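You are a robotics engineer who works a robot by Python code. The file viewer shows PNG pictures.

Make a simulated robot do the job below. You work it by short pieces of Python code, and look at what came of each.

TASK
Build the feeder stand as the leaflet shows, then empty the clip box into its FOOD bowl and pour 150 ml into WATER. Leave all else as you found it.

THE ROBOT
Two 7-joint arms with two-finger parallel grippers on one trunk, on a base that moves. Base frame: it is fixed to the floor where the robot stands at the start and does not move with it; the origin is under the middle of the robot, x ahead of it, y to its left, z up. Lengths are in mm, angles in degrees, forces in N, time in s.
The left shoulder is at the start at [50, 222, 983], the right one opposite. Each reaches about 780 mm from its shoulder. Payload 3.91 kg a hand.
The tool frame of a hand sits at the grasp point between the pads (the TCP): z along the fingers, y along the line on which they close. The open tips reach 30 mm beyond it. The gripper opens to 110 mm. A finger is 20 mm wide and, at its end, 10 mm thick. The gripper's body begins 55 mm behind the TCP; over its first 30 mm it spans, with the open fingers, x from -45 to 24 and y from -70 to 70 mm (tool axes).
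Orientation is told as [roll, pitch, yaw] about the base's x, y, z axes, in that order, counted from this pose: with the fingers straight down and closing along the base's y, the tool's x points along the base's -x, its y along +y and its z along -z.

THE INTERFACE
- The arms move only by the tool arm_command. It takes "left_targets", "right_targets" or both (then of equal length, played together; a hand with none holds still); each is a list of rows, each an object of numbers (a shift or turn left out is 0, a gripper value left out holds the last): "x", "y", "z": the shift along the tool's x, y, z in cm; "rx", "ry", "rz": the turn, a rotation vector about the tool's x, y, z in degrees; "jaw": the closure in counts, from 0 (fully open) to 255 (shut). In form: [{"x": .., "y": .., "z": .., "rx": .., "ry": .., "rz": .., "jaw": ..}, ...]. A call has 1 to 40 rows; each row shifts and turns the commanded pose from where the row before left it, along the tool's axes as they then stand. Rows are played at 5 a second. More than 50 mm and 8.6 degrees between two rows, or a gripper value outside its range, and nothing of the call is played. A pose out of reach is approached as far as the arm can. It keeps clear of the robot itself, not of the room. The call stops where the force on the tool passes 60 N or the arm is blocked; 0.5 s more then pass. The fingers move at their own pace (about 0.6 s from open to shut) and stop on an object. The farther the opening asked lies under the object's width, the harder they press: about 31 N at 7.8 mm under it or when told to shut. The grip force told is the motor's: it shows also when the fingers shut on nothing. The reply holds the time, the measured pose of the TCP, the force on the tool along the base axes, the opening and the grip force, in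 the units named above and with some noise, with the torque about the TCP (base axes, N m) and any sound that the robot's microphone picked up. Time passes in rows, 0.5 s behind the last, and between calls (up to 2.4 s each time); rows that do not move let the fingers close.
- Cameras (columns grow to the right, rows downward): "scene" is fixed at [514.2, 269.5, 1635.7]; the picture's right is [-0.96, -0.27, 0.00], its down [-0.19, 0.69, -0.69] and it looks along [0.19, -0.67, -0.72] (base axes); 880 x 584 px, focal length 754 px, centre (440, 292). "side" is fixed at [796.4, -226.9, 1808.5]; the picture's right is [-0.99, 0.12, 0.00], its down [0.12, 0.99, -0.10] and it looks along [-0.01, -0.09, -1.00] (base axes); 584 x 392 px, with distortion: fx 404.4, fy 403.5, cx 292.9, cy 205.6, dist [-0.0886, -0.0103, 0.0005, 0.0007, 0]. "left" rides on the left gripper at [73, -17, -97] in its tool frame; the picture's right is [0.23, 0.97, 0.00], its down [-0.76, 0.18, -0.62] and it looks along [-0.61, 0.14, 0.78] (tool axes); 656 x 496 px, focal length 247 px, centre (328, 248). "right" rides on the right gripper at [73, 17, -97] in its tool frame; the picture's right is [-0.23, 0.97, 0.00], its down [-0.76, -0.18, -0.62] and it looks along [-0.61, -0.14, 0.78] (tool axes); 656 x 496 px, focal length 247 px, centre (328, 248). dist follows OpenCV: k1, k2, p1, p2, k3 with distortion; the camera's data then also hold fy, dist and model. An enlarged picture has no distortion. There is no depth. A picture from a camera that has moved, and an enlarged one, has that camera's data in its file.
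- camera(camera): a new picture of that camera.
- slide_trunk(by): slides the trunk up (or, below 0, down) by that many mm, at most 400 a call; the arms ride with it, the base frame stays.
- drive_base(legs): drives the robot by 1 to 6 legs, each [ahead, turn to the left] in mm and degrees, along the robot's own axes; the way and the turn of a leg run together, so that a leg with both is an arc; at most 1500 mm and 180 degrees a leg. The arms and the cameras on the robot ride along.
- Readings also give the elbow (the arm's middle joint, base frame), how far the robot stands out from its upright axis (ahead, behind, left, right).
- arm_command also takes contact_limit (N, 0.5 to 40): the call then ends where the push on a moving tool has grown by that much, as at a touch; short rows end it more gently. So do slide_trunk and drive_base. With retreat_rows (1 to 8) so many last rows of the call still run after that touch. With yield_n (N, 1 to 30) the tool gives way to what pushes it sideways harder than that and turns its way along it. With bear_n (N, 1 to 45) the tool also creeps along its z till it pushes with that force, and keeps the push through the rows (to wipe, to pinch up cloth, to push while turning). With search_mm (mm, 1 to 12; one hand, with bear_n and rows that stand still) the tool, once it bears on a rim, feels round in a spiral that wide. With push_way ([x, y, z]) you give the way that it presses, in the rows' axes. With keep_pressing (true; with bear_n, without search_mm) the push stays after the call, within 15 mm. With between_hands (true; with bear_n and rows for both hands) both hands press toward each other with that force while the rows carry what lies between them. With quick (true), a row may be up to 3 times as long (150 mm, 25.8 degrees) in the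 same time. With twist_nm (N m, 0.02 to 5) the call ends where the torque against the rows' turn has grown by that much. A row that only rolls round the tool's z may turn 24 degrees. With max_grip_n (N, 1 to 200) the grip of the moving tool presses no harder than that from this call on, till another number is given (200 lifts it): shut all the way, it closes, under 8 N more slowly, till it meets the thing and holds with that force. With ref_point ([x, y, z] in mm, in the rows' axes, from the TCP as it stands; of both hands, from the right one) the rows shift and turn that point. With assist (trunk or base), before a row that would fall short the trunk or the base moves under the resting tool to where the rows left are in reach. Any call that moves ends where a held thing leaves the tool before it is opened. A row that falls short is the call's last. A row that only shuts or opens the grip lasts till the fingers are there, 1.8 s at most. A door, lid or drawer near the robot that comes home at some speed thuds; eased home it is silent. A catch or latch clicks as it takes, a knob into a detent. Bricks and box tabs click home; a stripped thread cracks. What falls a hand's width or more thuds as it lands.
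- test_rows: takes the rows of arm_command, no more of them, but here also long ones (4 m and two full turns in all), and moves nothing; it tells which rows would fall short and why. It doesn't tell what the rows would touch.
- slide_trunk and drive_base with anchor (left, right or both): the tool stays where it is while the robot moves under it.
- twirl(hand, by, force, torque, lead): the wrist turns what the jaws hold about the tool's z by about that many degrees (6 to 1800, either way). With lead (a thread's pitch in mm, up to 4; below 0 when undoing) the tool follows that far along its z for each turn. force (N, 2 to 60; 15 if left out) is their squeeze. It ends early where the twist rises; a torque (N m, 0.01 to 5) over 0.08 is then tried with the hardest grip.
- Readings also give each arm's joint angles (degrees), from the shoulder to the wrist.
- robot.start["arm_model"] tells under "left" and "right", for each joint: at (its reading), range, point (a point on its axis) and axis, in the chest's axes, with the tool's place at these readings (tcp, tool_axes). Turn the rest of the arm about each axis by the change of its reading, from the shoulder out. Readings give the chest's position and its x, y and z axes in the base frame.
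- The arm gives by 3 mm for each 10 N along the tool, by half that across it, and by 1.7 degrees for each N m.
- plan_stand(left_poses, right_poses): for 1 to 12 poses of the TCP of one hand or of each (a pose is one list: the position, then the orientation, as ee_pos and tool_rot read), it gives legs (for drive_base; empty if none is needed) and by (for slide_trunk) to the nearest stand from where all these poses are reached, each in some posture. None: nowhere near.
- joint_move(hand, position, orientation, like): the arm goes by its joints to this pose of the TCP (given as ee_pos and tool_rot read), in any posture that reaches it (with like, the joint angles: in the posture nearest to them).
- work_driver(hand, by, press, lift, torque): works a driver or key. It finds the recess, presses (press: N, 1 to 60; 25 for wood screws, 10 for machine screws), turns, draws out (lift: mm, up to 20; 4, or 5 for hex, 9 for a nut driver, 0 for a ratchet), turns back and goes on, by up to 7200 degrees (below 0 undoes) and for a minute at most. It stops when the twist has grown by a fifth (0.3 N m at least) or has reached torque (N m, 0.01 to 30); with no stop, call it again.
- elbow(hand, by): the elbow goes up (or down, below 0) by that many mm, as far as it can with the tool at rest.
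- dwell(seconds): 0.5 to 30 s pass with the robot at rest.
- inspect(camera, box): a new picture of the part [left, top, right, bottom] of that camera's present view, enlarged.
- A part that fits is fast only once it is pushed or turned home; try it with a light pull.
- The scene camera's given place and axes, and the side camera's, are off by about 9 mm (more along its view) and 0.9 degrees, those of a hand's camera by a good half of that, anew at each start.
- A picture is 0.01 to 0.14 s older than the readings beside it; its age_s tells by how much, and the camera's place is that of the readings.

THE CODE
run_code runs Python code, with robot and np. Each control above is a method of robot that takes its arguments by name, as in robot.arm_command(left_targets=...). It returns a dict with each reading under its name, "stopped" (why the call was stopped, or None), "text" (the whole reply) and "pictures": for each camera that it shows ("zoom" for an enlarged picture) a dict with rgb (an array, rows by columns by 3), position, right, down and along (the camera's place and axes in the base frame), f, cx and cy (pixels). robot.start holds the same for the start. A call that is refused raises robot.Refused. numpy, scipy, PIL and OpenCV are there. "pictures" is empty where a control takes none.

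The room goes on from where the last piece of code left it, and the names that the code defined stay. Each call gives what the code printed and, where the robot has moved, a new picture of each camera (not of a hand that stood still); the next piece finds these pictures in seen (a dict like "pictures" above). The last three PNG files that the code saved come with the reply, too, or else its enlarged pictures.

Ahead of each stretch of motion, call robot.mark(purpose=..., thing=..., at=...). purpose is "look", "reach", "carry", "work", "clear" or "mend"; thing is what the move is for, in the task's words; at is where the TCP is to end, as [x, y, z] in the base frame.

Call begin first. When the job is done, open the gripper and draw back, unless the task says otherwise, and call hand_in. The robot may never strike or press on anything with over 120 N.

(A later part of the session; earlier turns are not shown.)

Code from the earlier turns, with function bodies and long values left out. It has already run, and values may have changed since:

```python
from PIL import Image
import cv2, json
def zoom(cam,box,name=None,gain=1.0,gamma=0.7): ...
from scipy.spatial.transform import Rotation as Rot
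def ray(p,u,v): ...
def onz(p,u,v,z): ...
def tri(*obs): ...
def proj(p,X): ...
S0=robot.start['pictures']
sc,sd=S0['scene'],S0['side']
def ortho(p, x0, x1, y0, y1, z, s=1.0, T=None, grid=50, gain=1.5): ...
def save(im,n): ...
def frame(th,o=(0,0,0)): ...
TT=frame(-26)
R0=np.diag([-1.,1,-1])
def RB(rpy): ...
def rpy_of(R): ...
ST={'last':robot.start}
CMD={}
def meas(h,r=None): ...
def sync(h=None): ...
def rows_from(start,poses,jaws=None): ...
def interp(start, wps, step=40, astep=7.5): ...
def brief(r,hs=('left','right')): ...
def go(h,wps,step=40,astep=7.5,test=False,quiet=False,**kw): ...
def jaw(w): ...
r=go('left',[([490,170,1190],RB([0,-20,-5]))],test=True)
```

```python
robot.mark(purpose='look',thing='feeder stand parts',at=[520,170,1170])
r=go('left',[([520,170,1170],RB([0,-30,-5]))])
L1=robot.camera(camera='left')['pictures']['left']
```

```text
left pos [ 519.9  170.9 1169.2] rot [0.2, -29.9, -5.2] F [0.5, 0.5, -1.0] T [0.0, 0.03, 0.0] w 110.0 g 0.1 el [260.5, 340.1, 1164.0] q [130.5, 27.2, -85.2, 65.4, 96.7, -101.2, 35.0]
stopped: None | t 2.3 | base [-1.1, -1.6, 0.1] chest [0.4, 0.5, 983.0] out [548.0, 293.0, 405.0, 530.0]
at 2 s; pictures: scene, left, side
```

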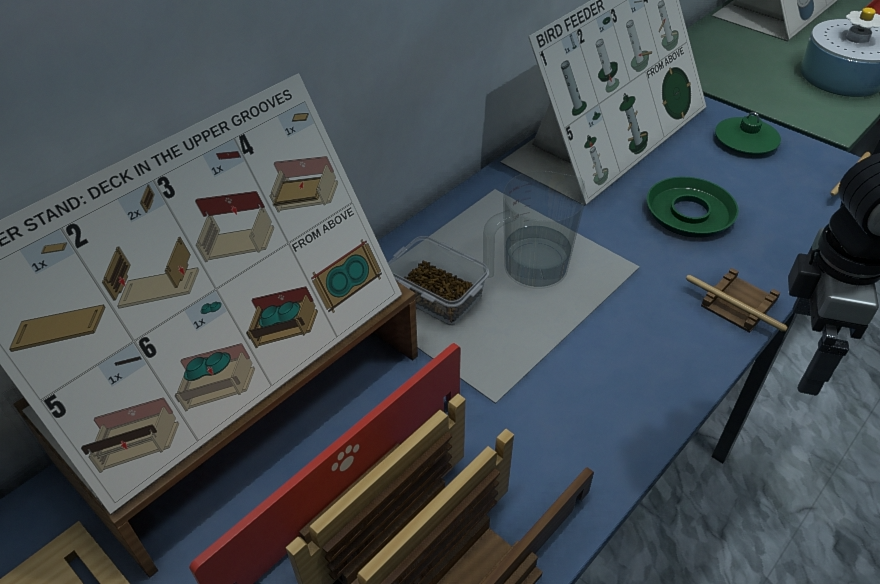

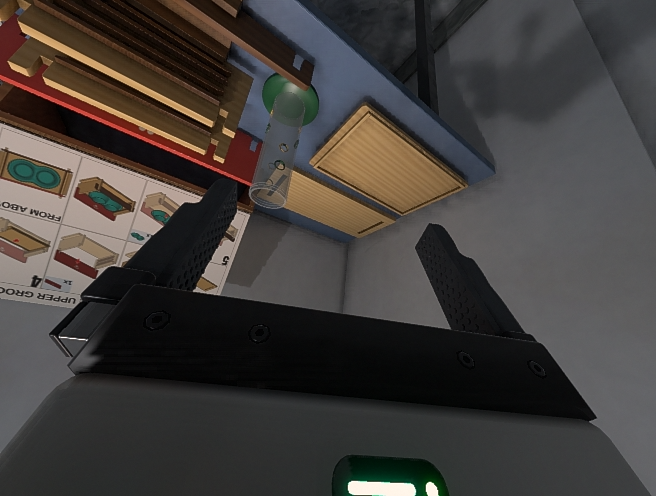

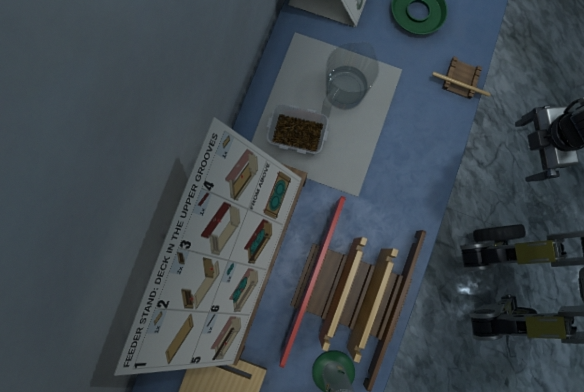

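```python
La=zoom('left',[230,60,510,260],'a.png',1.8)
Lb=zoom('left',[0,50,260,220],'b.png',4,0.6)
Lc=zoom('left',[240,100,400,250])
save(ortho(La,450,1100,300,950,780,1.3,T=TT,grid=50),'c.png')
```

```text
at 2 s; pictures: a.png, b.png, c.png
```

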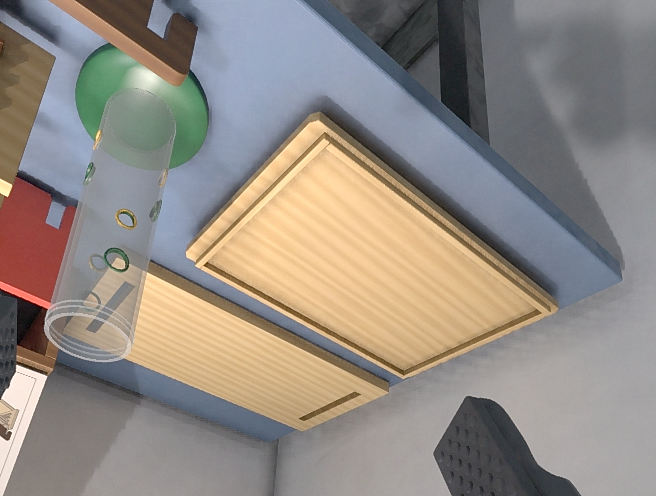

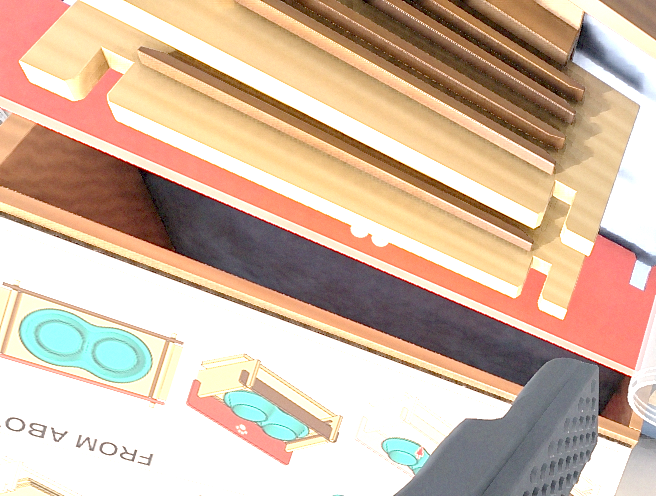

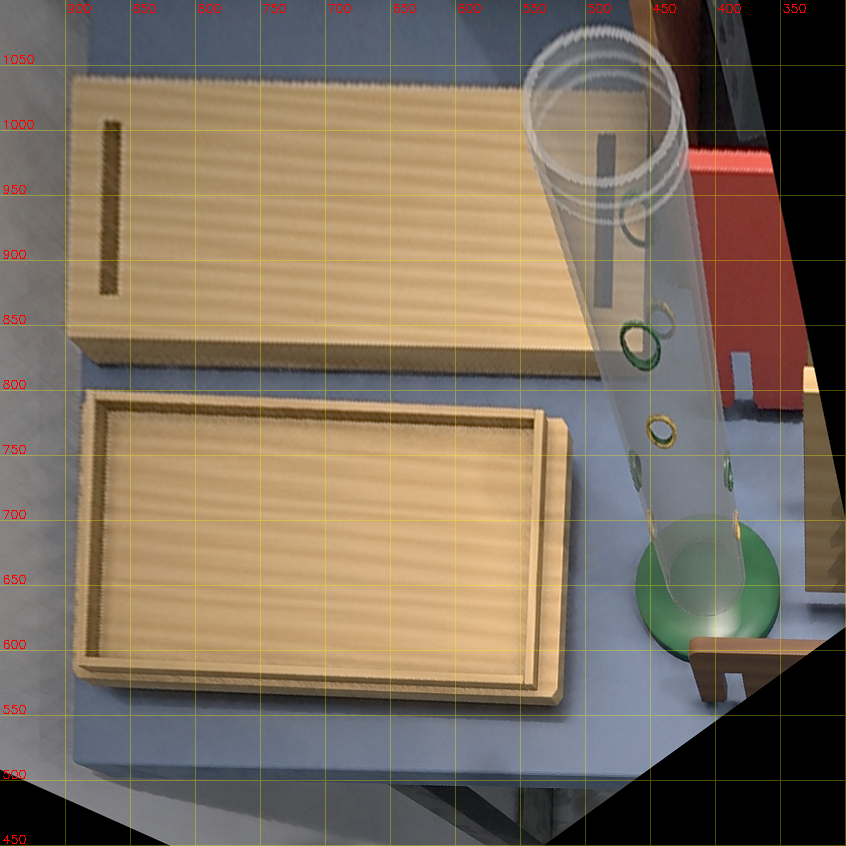

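```python
p=zoom('scene',[660,0,880,200],'a.png',1.6)
p=zoom('scene',[100,300,440,584],'b.png',5,0.6)
p=zoom('right',[0,0,656,496],'c.png',2.5,0.6)
```

```text
at 2 s; pictures: a.png, b.png, c.png
```

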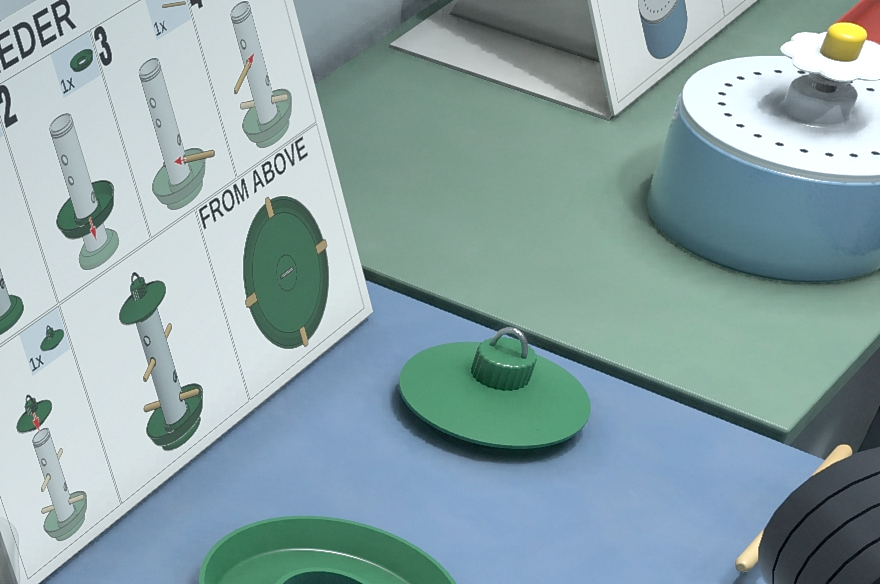

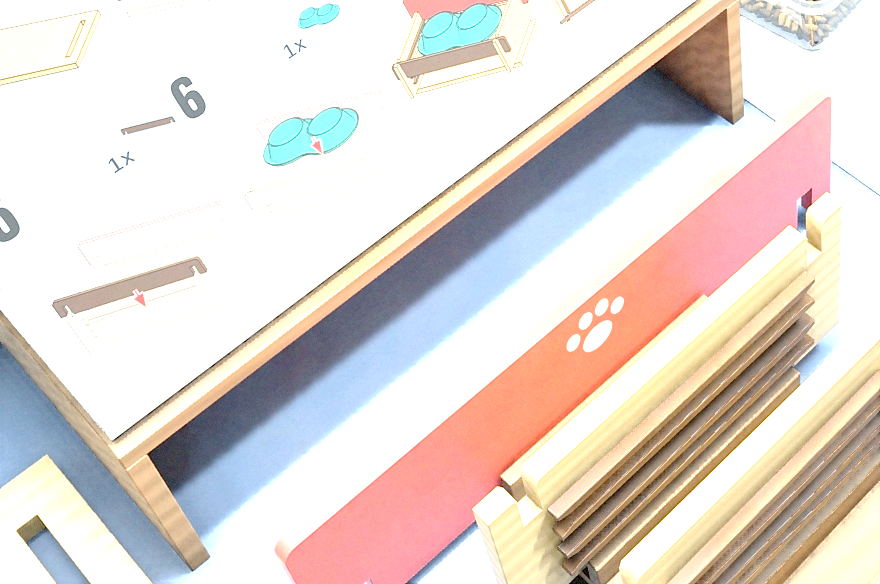

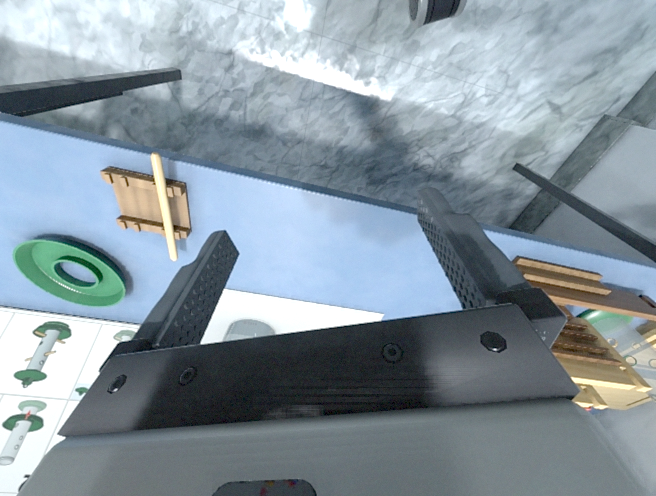

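```python
wp=[([200,-560,1200],RB([0,-40,-85]))]
r=go('right',wp,test=True)
if r.get('every row is in reach') or 'every row' in r['text']:
    robot.mark(purpose='look',thing='double bowl',at=[200,-560,1200])
    r=go('right',wp)
    R1=robot.camera(camera='right')['pictures']['right']
```

```text
13 every row is in reach
right pos [ 200.5 -559.2 1200.6] rot [-0.1, -39.8, -84.8] F [0.9, 0.3, -0.6] T [0.0, 0.03, -0.01] w 109.7 g 0.0 el [-51.5, -407.6, 1192.1] q [30.7, 141.6, -3.4, 88.7, 98.2, -106.9, 63.8]
stopped: None | t 5.4 | base [-1.1, -1.6, 0.1] chest [-0.2, 0.1, 982.2] out [547.0, 293.0, 405.0, 591.0]
at 5 s; pictures: scene, right, side
```

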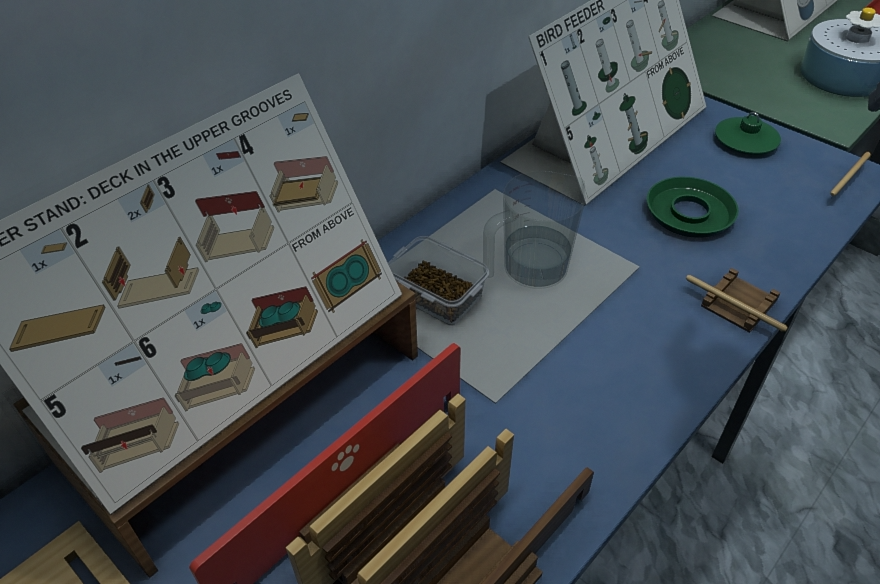

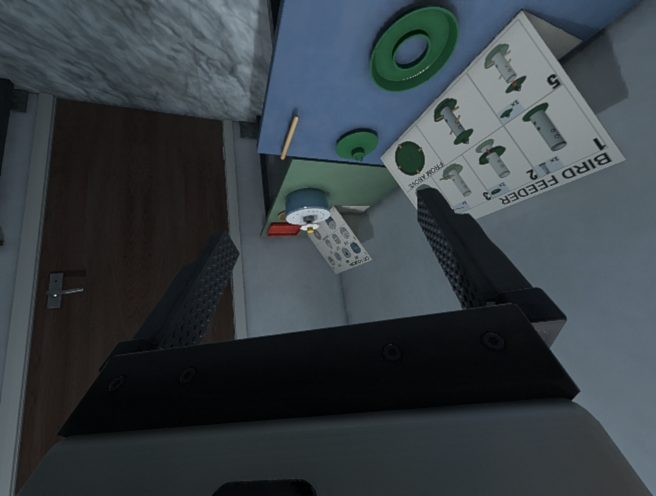

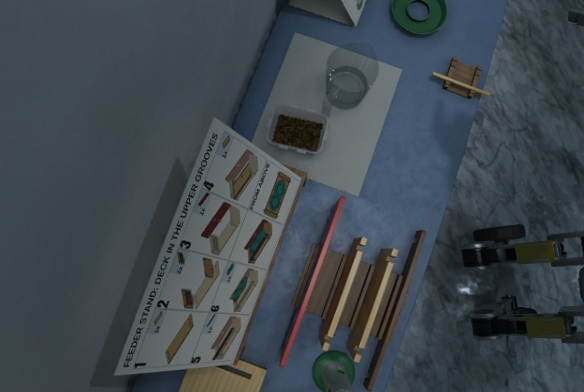

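```python
def zoomr(cam,box,name,gain=2,gamma=0.7):
    p=zoom(cam,box)
    a=np.clip(p['rgb'][::-1,::-1]/255*gain,0,1)**gamma
    save((a*255).astype(np.uint8),name); return p
p=zoomr('right',[250,140,410,280],'a.png')
p=zoomr('right',[0,60,260,260],'b.png',3)
```

```text
at 5 s; pictures: a.png, b.png
```

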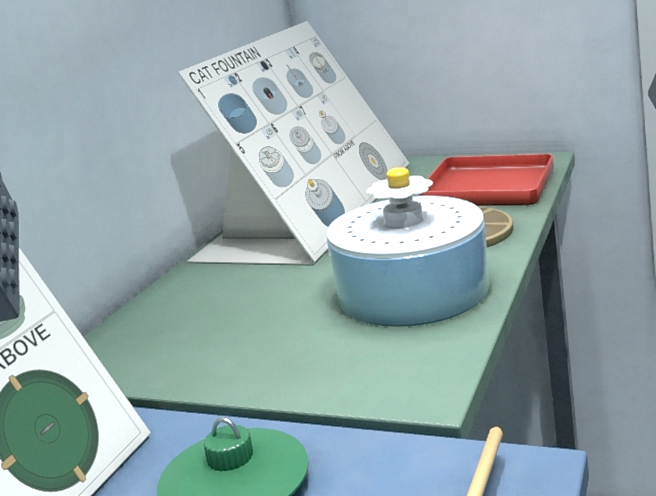

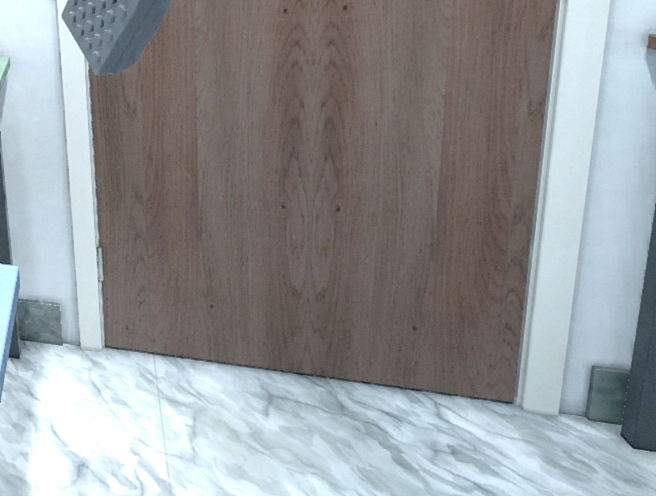

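```python
for wp in [[([-80,-600,1200],RB([0,-40,-165]))],[([-100,-560,1180],RB([0,-40,-160]))]]:
    r=go('right',wp,test=True)
    if 'every row' in r['text']:
        robot.mark(purpose='look',thing='double bowl',at=wp[0][0])
        r=go('right',wp)
        R2=robot.camera(camera='right')['pictures']['right']
        break
```

```text
11 right hand would fall short: row 4, 5, 6, 7, 8, 9, 10 (row 4: joint 2, 6 at its end (1 is at the shoulder); short by 18.0 mm and 5.0 degrees; another posture of the arm reaches the last pose; with assist the robot looks for a place from which the rows are in reach)
10 right hand would fall short: row 3, 4, 5, 6, 7, 8, 9, 10 (row 3: joint 2, 6 at its end (1 is at the shoulder); short by 7.0 mm and 2.0 degrees; another posture of the arm reaches the last pose; with assist the robot looks for a place from which the rows are in reach)
at 5 s; pictures: scene, side
```

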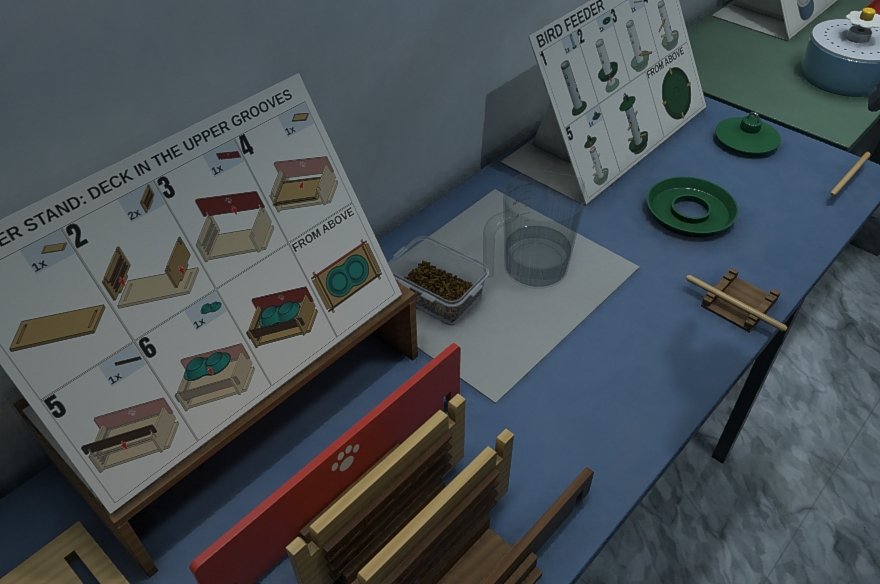

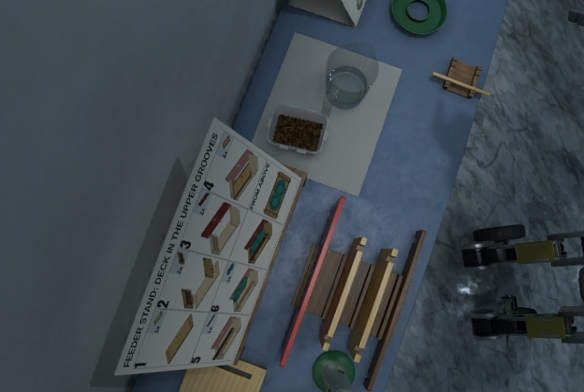

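```python
AM=robot.start['arm_model']
from scipy.optimize import least_squares
def fk(h,q,full=False):
    m=AM[h];R=np.eye(3);t=np.zeros(3);pts=[]
    for i in range(7):
        a=np.array(m['axis'][i],float);a/=np.linalg.norm(a);p=np.array(m['point'][i],float)
        pts.append(R@p+t)
        Ri=Rot.from_rotvec(a*np.radians(q[i]-m['at'][i])).as_matrix()
        t=t+R@(p-Ri@p);R=R@Ri
    P=R@np.array(m['tcp'])+t; Q=R@np.array(m['tool_axes']).T
    return (P,Q,pts) if full else (P,Q)
def ik(h,P,Q,q0,margin=3,w=0.02):
    lo=np.array(AM[h]['range'])[:,0]+margin;hi=np.array(AM[h]['range'])[:,1]-margin
    q0=np.clip(q0,lo+.01,hi-.01)
    def f(q):
        p,R=fk(h,q);return np.r_[p-P,Rot.from_matrix(Q.T@R).as_rotvec()*300,w*(q-q0)]
    s=least_squares(f,q0,bounds=(lo,hi),max_nfev=60)
    return s.x,np.linalg.norm(s.fun[:6])
r=ST['last']
print(fk('right',r['right_joint angles'])[0]+r['chest position'],r['right_ee_pos'])
for P,o in [([60,-700,1100],[0,-45,-150]),([0,-720,1100],[0,-45,-160]),([-50,-750,1100],[0,-45,-165]),([-50,-700,1150],[0,-55,-165]),([-100,-700,1120],[0,-50,-170])]:
    go('right',[(P,RB(o))],test=True)
```

```text
[ 200.5 -559.1 1201.8] [200.5, -559.2, 1200.6]
9 every row is in reach
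11 every row is in reach
11 every row is in reach
11 every row is in reach
12 every row is in reach
at 5 s; pictures: scene, side
```

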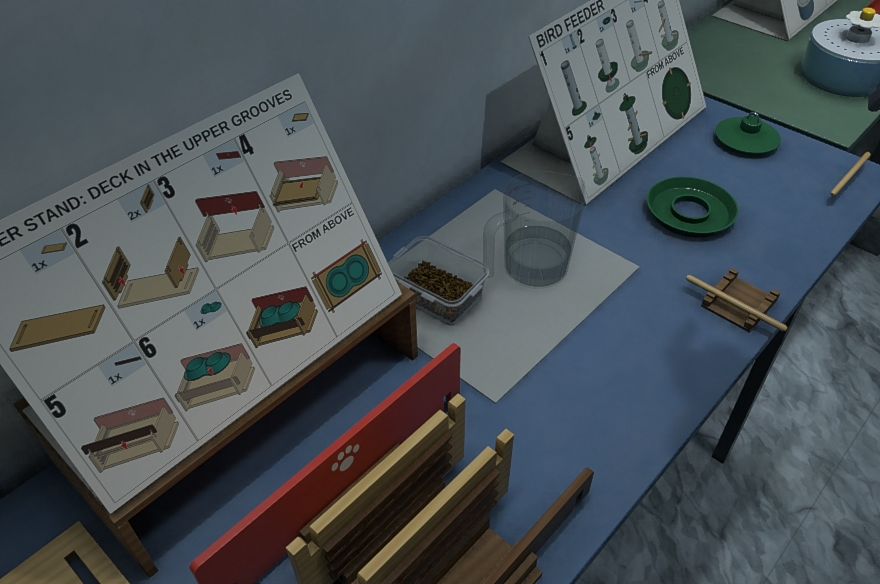

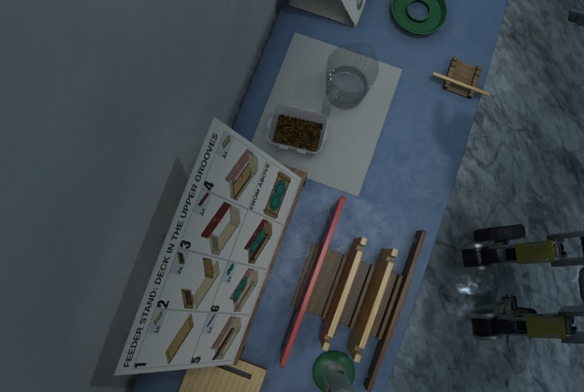

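```python
wp=[([-60,-720,1130],RB([0,-48,-170]))]
r=go('right',wp,test=True)
if 'every row' in r['text']:
    robot.mark(purpose='look',thing='double bowl',at=wp[0][0])
    r=go('right',wp)
    R2=robot.camera(camera='right')['pictures']['right']
```

```text
12 every row is in reach
right pos [ -59.7 -721.5 1128.6] rot [-0.3, -48.0, -169.9] F [0.2, -0.3, 0.0] T [0.0, 0.02, 0.02] w 109.7 g 0.1 el [-30.5, -451.2, 1158.0] q [29.5, 132.8, -45.0, 49.2, 71.5, -115.1, 87.6]
stopped: None | t 8.3 | base [-1.1, -1.6, 0.1] chest [-0.1, -0.3, 983.3] out [547.0, 293.0, 405.0, 792.0]
at 8 s; pictures: scene, right, side
```

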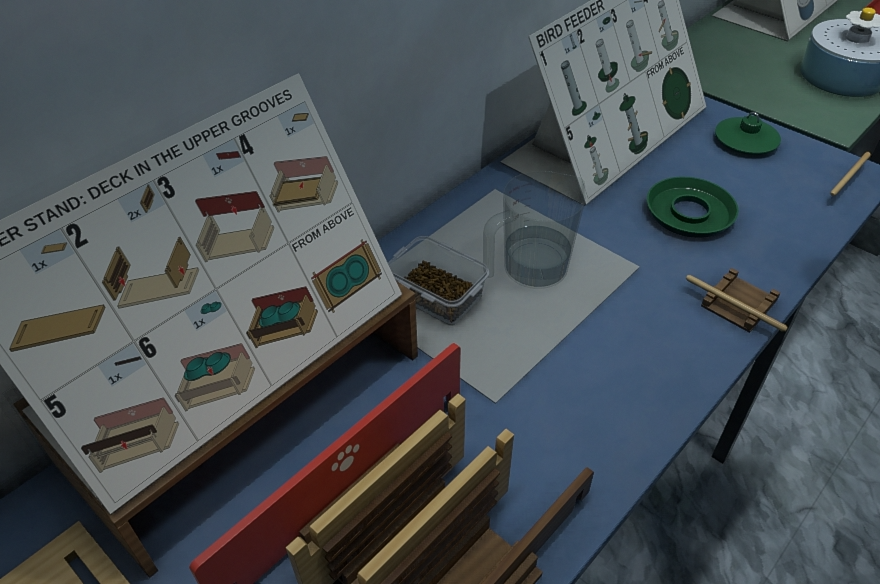

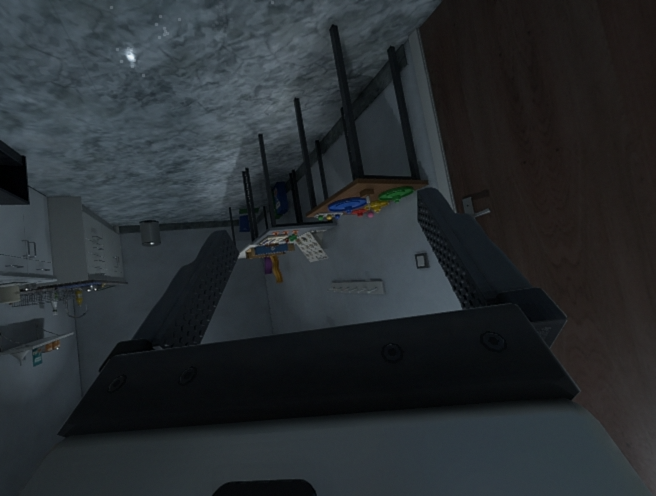

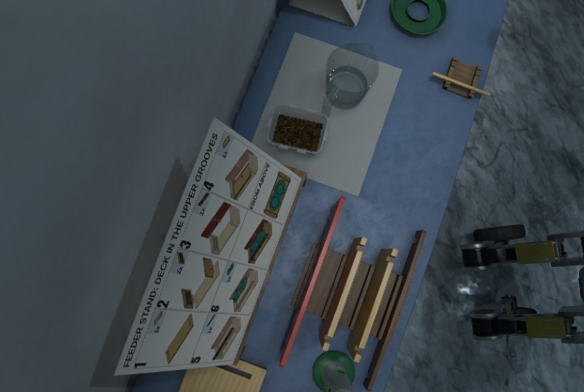

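```python
p=zoomr('right',[290,150,440,250],'a.png',2.5)
p=zoomr('right',[215,195,335,290],'b.png',2.5)
p=zoomr('right',[0,170,170,380],'c.png',2.5)
```

```text
at 8 s; pictures: a.png, b.png, c.png
```

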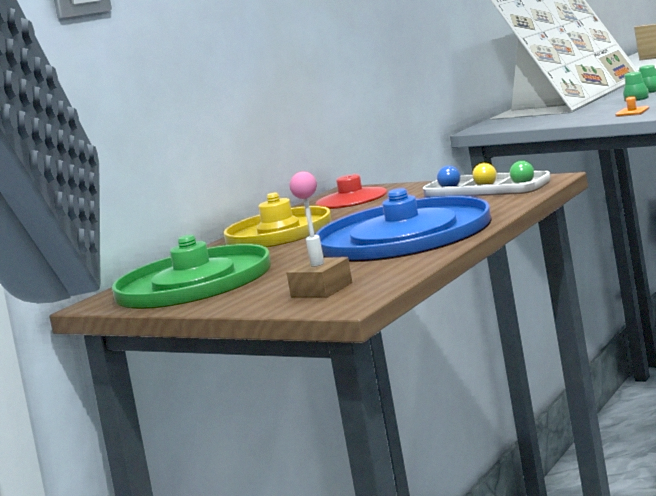

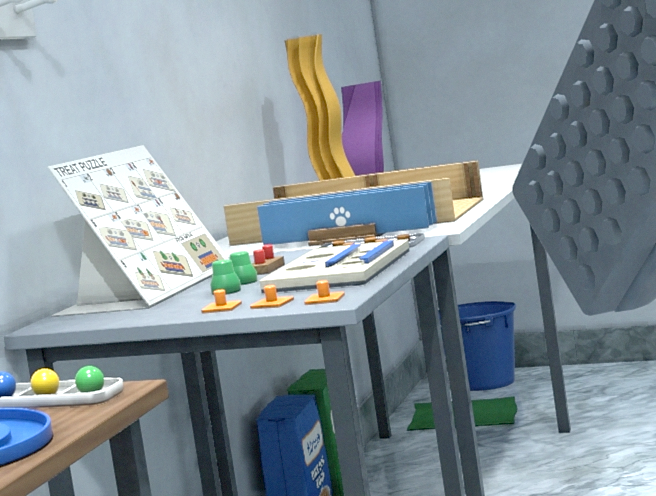

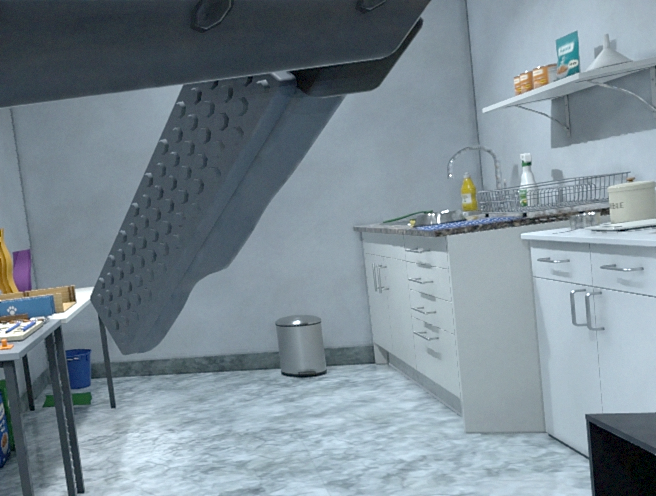

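```python
p=zoomr('right',[0,262,70,315],'a.png',2.5)
p=zoomr('right',[55,262,125,315],'b.png',2.5)
p=zoomr('right',[0,120,140,230],'c.png',3.5)
for uv in [(334,25),(391,47),(297,98),(50,197),(80,200),(118,225),(0,142),(22,152),(420,28),(260,134),(150,222)]:
    X=onz(R2,*uv,0); print(uv,X,TT[:3,:3].T@X)
```

```text
(334, 25) [-1046.6  -956.      0. ] [ -521.6 -1318.      0. ]
(391, 47) [-1217.5 -1284.5     0. ] [ -531.1 -1688.2     0. ]
(297, 98) [-1515.4  -725.      0. ] [-1044.2 -1316.      0. ]
(50, 197) [-2424.9  1876.1     0. ] [-3001.9   623.2     0. ]
(80, 200) [-2606.7  1755.4     0. ] [-3112.4   435.1     0. ]
(118, 225) [-3723.   2264.1     0. ] [-4338.8   402.9     0. ]
(0, 142) [-1523.1  1219.5     0. ] [-1903.5   428.4     0. ]
(22, 152) [-1656.8  1238.9     0. ] [-2032.2   387.2     0. ]
(420, 28) [-1125.9 -1413.3     0. ] [ -392.4 -1763.8     0. ]
(260, 134) [-1870.8  -384.8     0. ] [-1512.8 -1166.      0. ]
(150, 222) [-3830.2  1855.5     0. ] [-4256.    -11.3     0. ]
at 8 s; pictures: a.png, b.png, c.png
```

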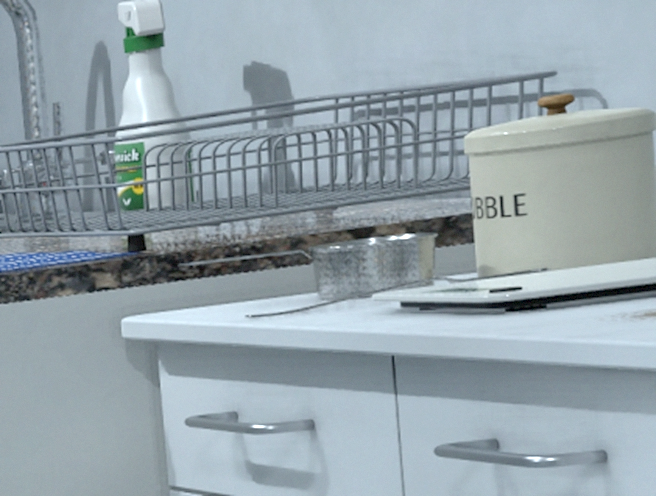

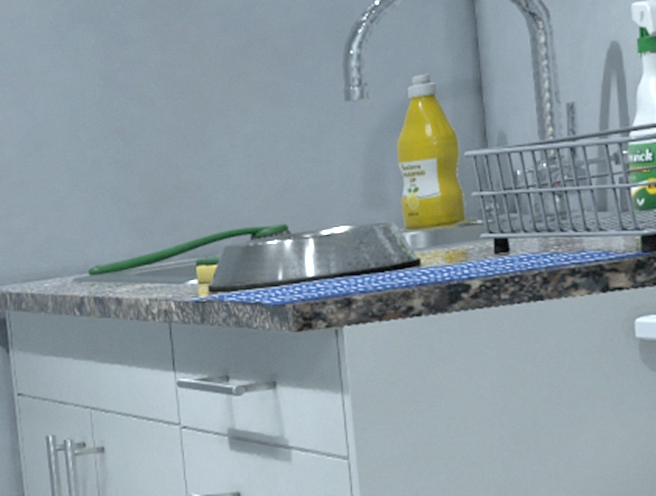

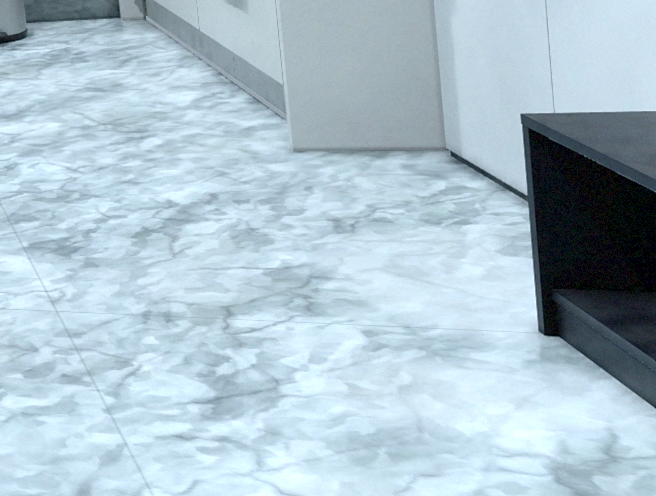

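```python
def drive(legs,**kw):
    r=robot.drive_base(legs=legs,**kw);ST['last']=r;sync();brief(r);return r
robot.mark(purpose='look',thing='double bowl',at=[-370,-620,1130])
r=drive([[0,-26.5]])
R3=robot.camera(camera='right')['pictures']['right']
L2=robot.camera(camera='left')['pictures']['left']
```

```text
left pos [ 540.   -81.1 1169.6] rot [0.3, -29.9, -32.0] F [-0.9, 0.0, 0.4] T [0.01, 0.01, -0.01] w 110.0 g 0.0 el [383.4, 188.2, 1162.4] q [130.6, 27.0, -85.2, 65.1, 96.5, -101.3, 34.9]
right pos [-379.  -617.2 1131.3] rot [-0.2, -48.0, 163.5] F [-0.5, 0.7, 0.1] T [-0.01, -0.02, -0.03] w 109.7 g 0.0 el [-231.0, -385.8, 1158.4] q [29.5, 133.0, -44.8, 49.5, 71.4, -115.1, 87.6]
stopped: None | t 10.2 | base [-0.6, 0.0, -26.6] chest [-0.1, -0.4, 983.3] out [548.0, 293.0, 405.0, 791.0]
at 10 s; pictures: scene, right, left, side
```

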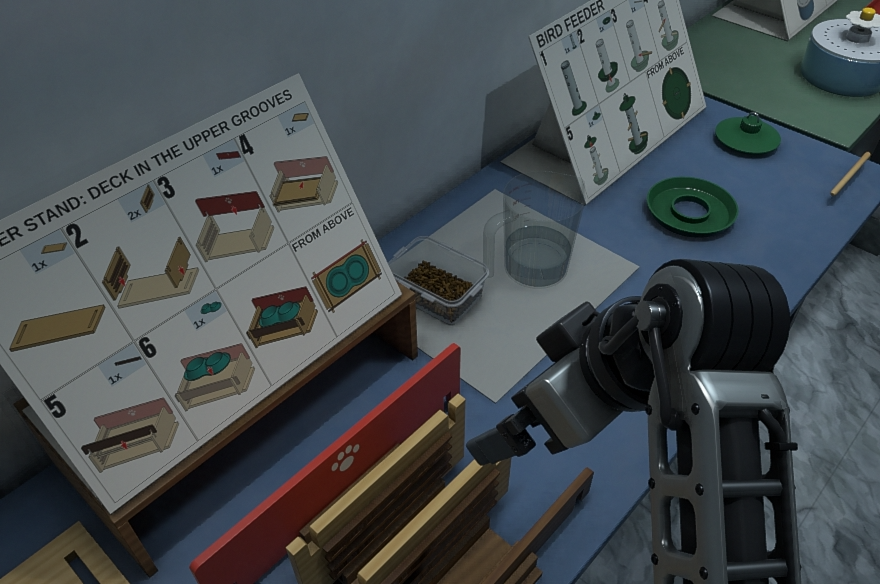

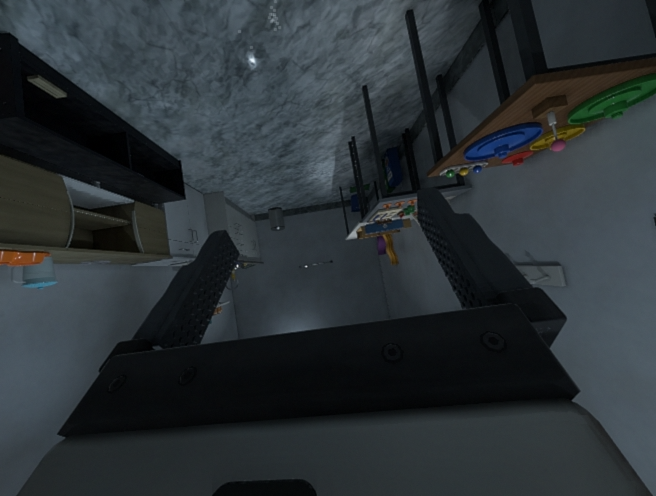

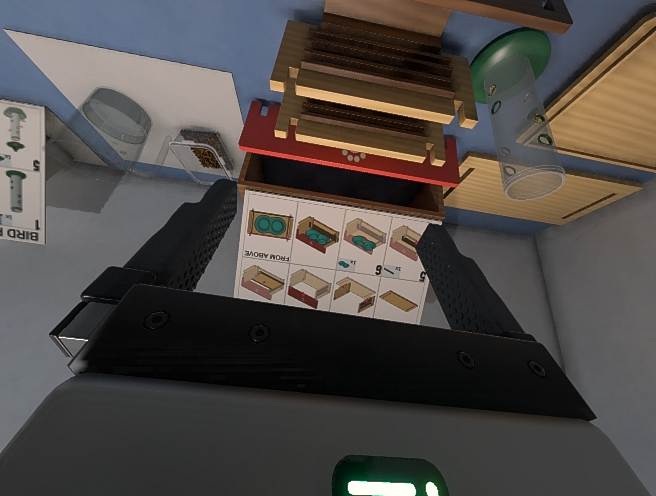

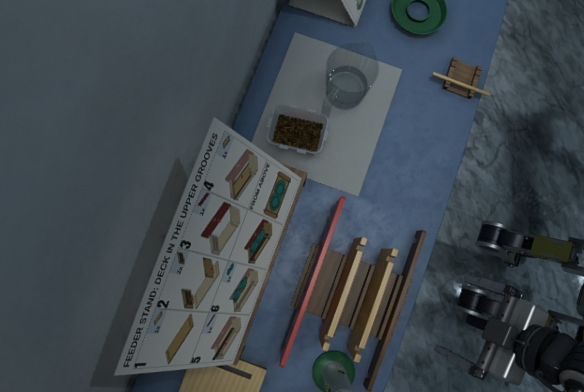

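```python
p=zoomr('right',[0,220,120,310],'a.png',2.5)
p=zoomr('right',[0,20,240,280],'b.png',3)
L2a=zoomr('left',[430,0,656,240],'c.png',1.8)
```

```text
at 10 s; pictures: a.png, b.png, c.png
```

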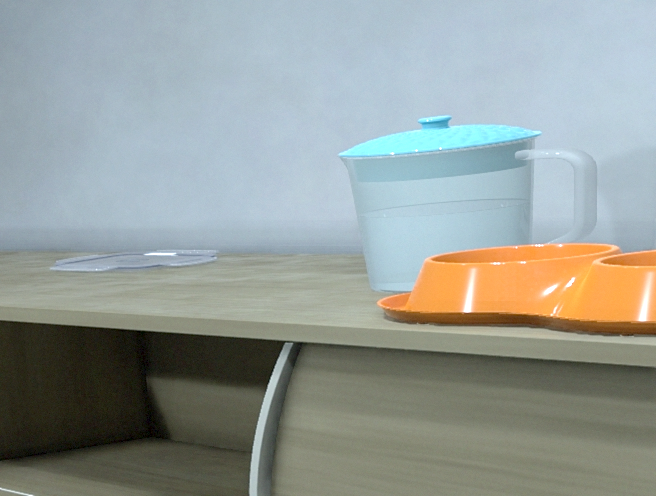

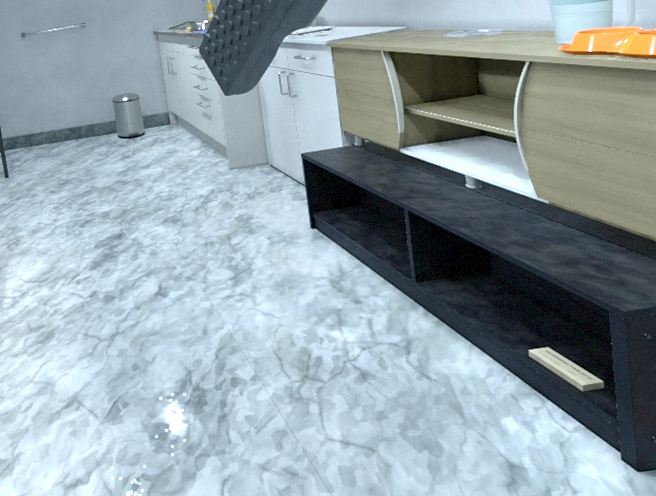

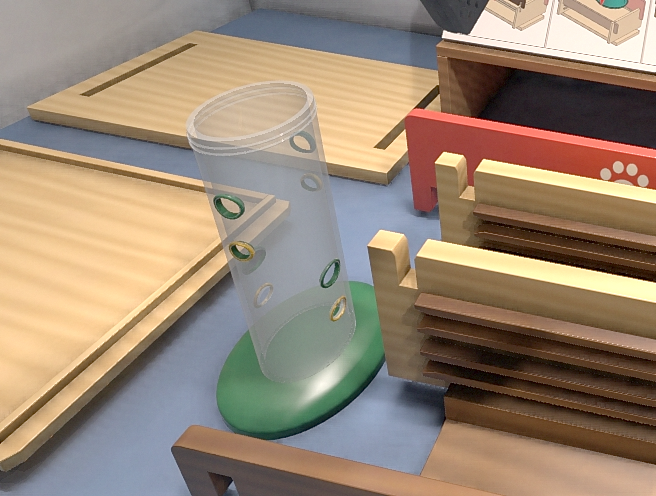

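```python
def tb(X): return TT[:3,:3].T@np.array(X,float)
def bt(X): return TT[:3,:3]@np.array(X,float)
for uv in [(8,33),(17,38),(180,160),(205,195),(226,195),(276,208)]:
    X=onz(R3,*uv,0); print(uv,tb(X))
for z in (800,850,900):
    print(z,[tb(onz(R3,*uv,z)) for uv in [(48,253),(2,250),(167,255),(30,266)]])
for P,o in [([-480,-520,1130],[0,-48,135]),([-470,-560,1130],[0,-48,140]),([-450,-580,1130],[0,-48,145]),([-450,-560,1100],[0,-45,140])]:
    go('right',[(P,RB(o))],test=True)
```

```text
(8, 33) [-891.4  392.7    0. ]
(17, 38) [-914.5  385.2    0. ]
(180, 160) [-2083.6   398.7     0. ]
(205, 195) [-3025.4   636.7     0. ]
(226, 195) [-3146.4   419.3     0. ]
(276, 208) [-4180.5   -33.9     0. ]
800 [array([-1377.3,   838.4,   800. ]), array([-1162. ,   820.9,   800. ]), array([-2193.6,   679.4,   800. ]), array([-1667.8,  1282.5,   800. ])]
850 [array([-1167. ,   609.4,   850. ]), array([-983.3,  594.5,  850. ]), array([-1863.1,   473.8,   850. ]), array([-1414.7,   988.1,   850. ])]
900 [array([-956.6,  380.4,  900. ]), array([-804.6,  368.1,  900. ]), array([-1532.5,   268.3,   900. ]), array([-1161.5,   693.8,   900. ])]
4 every row is in reach
4 right hand would fall short: row 4 (row 4: the arm is stretched; short by 11.0 mm and 2.0 degrees; the last pose is in reach with the trunk moved by 150.0 mm; with assist the robot looks for a place from which the rows are in reach)
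3 every row is in reach
4 every row is in reach
at 10 s; pictures: scene, side
```

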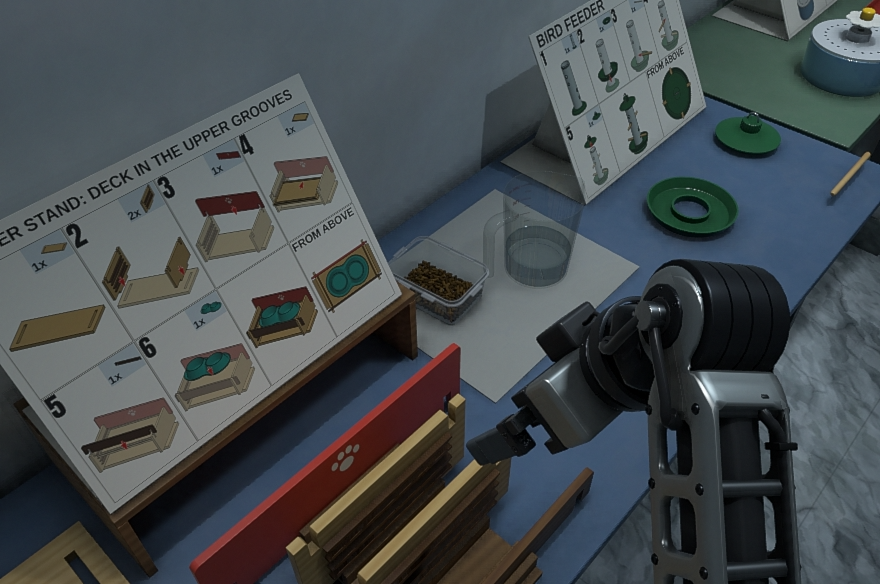

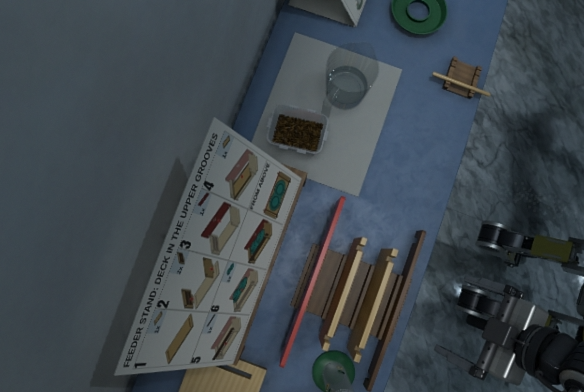

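```python
robot.mark(purpose='look',thing='double bowl',at=[-480,-520,1130])
r=go('right',[([-480,-520,1130],RB([0,-48,135]))])
R4=robot.camera(camera='right')['pictures']['right']
p=zoomr('right',[0,170,240,310],'a.png',2.5)
```

```text
right pos [-479.  -519.8 1129.3] rot [0.4, -48.1, 134.9] F [0.5, 0.7, -0.3] T [0.02, 0.0, -0.02] w 109.7 g 0.1 el [-243.8, -389.4, 1142.1] q [31.7, 131.1, -65.8, 24.7, 75.1, -116.0, 85.1]
stopped: None | t 11.6 | base [-0.6, 0.0, -26.6] chest [-0.4, -0.5, 983.6] out [548.0, 293.0, 405.0, 773.0]
at 12 s; pictures: scene, right, side, a.png
```

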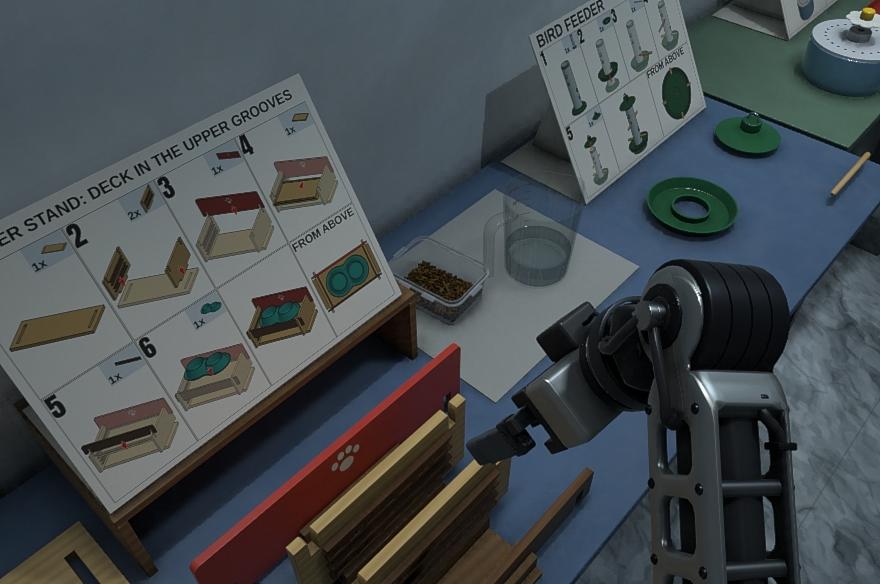

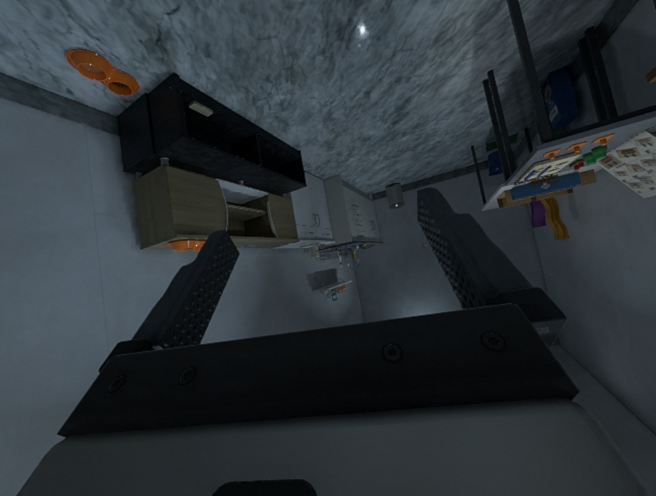

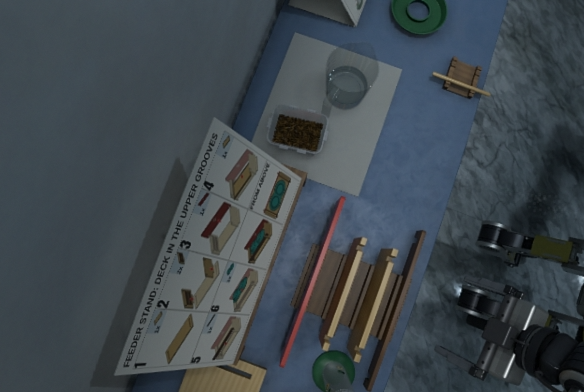

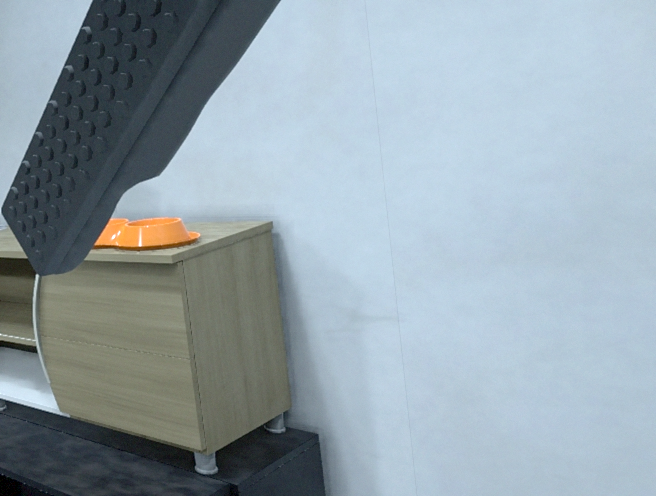

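```python
R4a=zoomr('right',[55,35,150,110],'a.png',2.5)
R4b=zoomr('right',[140,215,220,275],'b.png',2.5)
p=zoomr('right',[470,110,656,250],'c.png',2.5)
print(tb(onz(R4,102,73,20)))
```

```text
[-677.1  622.4   20. ]
at 12 s; pictures: a.png, b.png, c.png
```

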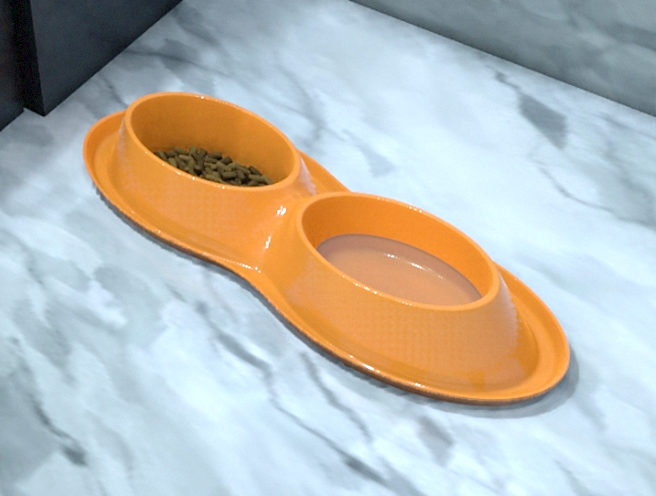

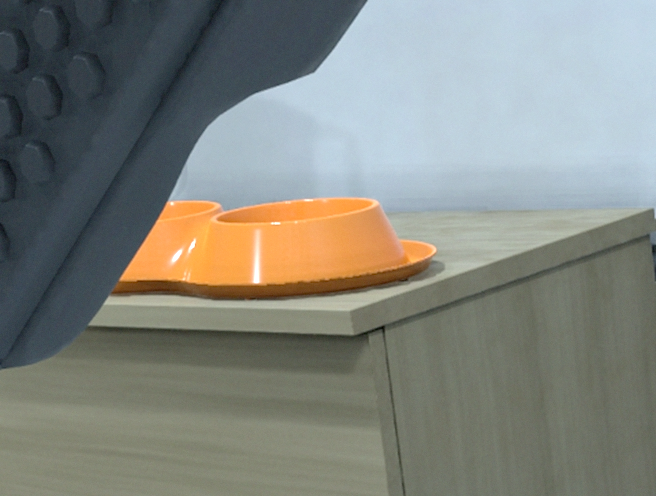

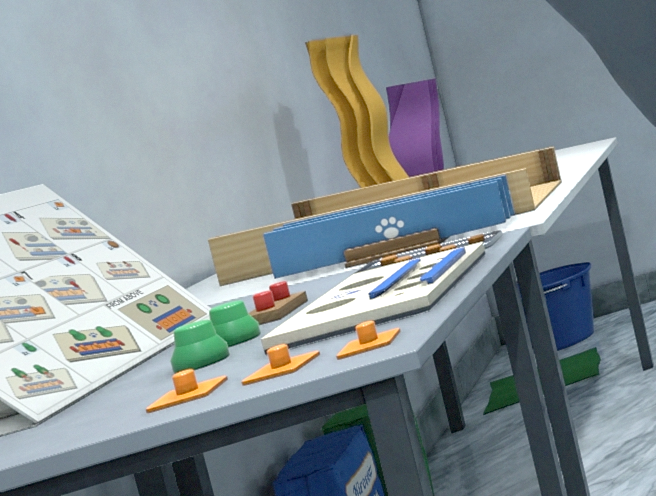

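```python
p=zoomr('left',[230,120,460,240],'a.png',8,0.6)
for uv in [(300,165),(340,170),(340,190),(300,185),(400,185)]:
    print(uv,tb(onz(L2,*uv,790)))
p=zoomr('right',[285,225,385,275],'b.png',2.5)
p=zoomr('right',[200,160,310,250],'c.png',4)
```

```text
(300, 165) [925.7  90.2 790. ]
(340, 170) [921.  193.6 790. ]
(340, 190) [1006.2  206.   790. ]
(300, 185) [1011.4   89.6  790. ]
(400, 185) [943.4 360.4 790. ]
at 12 s; pictures: a.png, b.png, c.png
```

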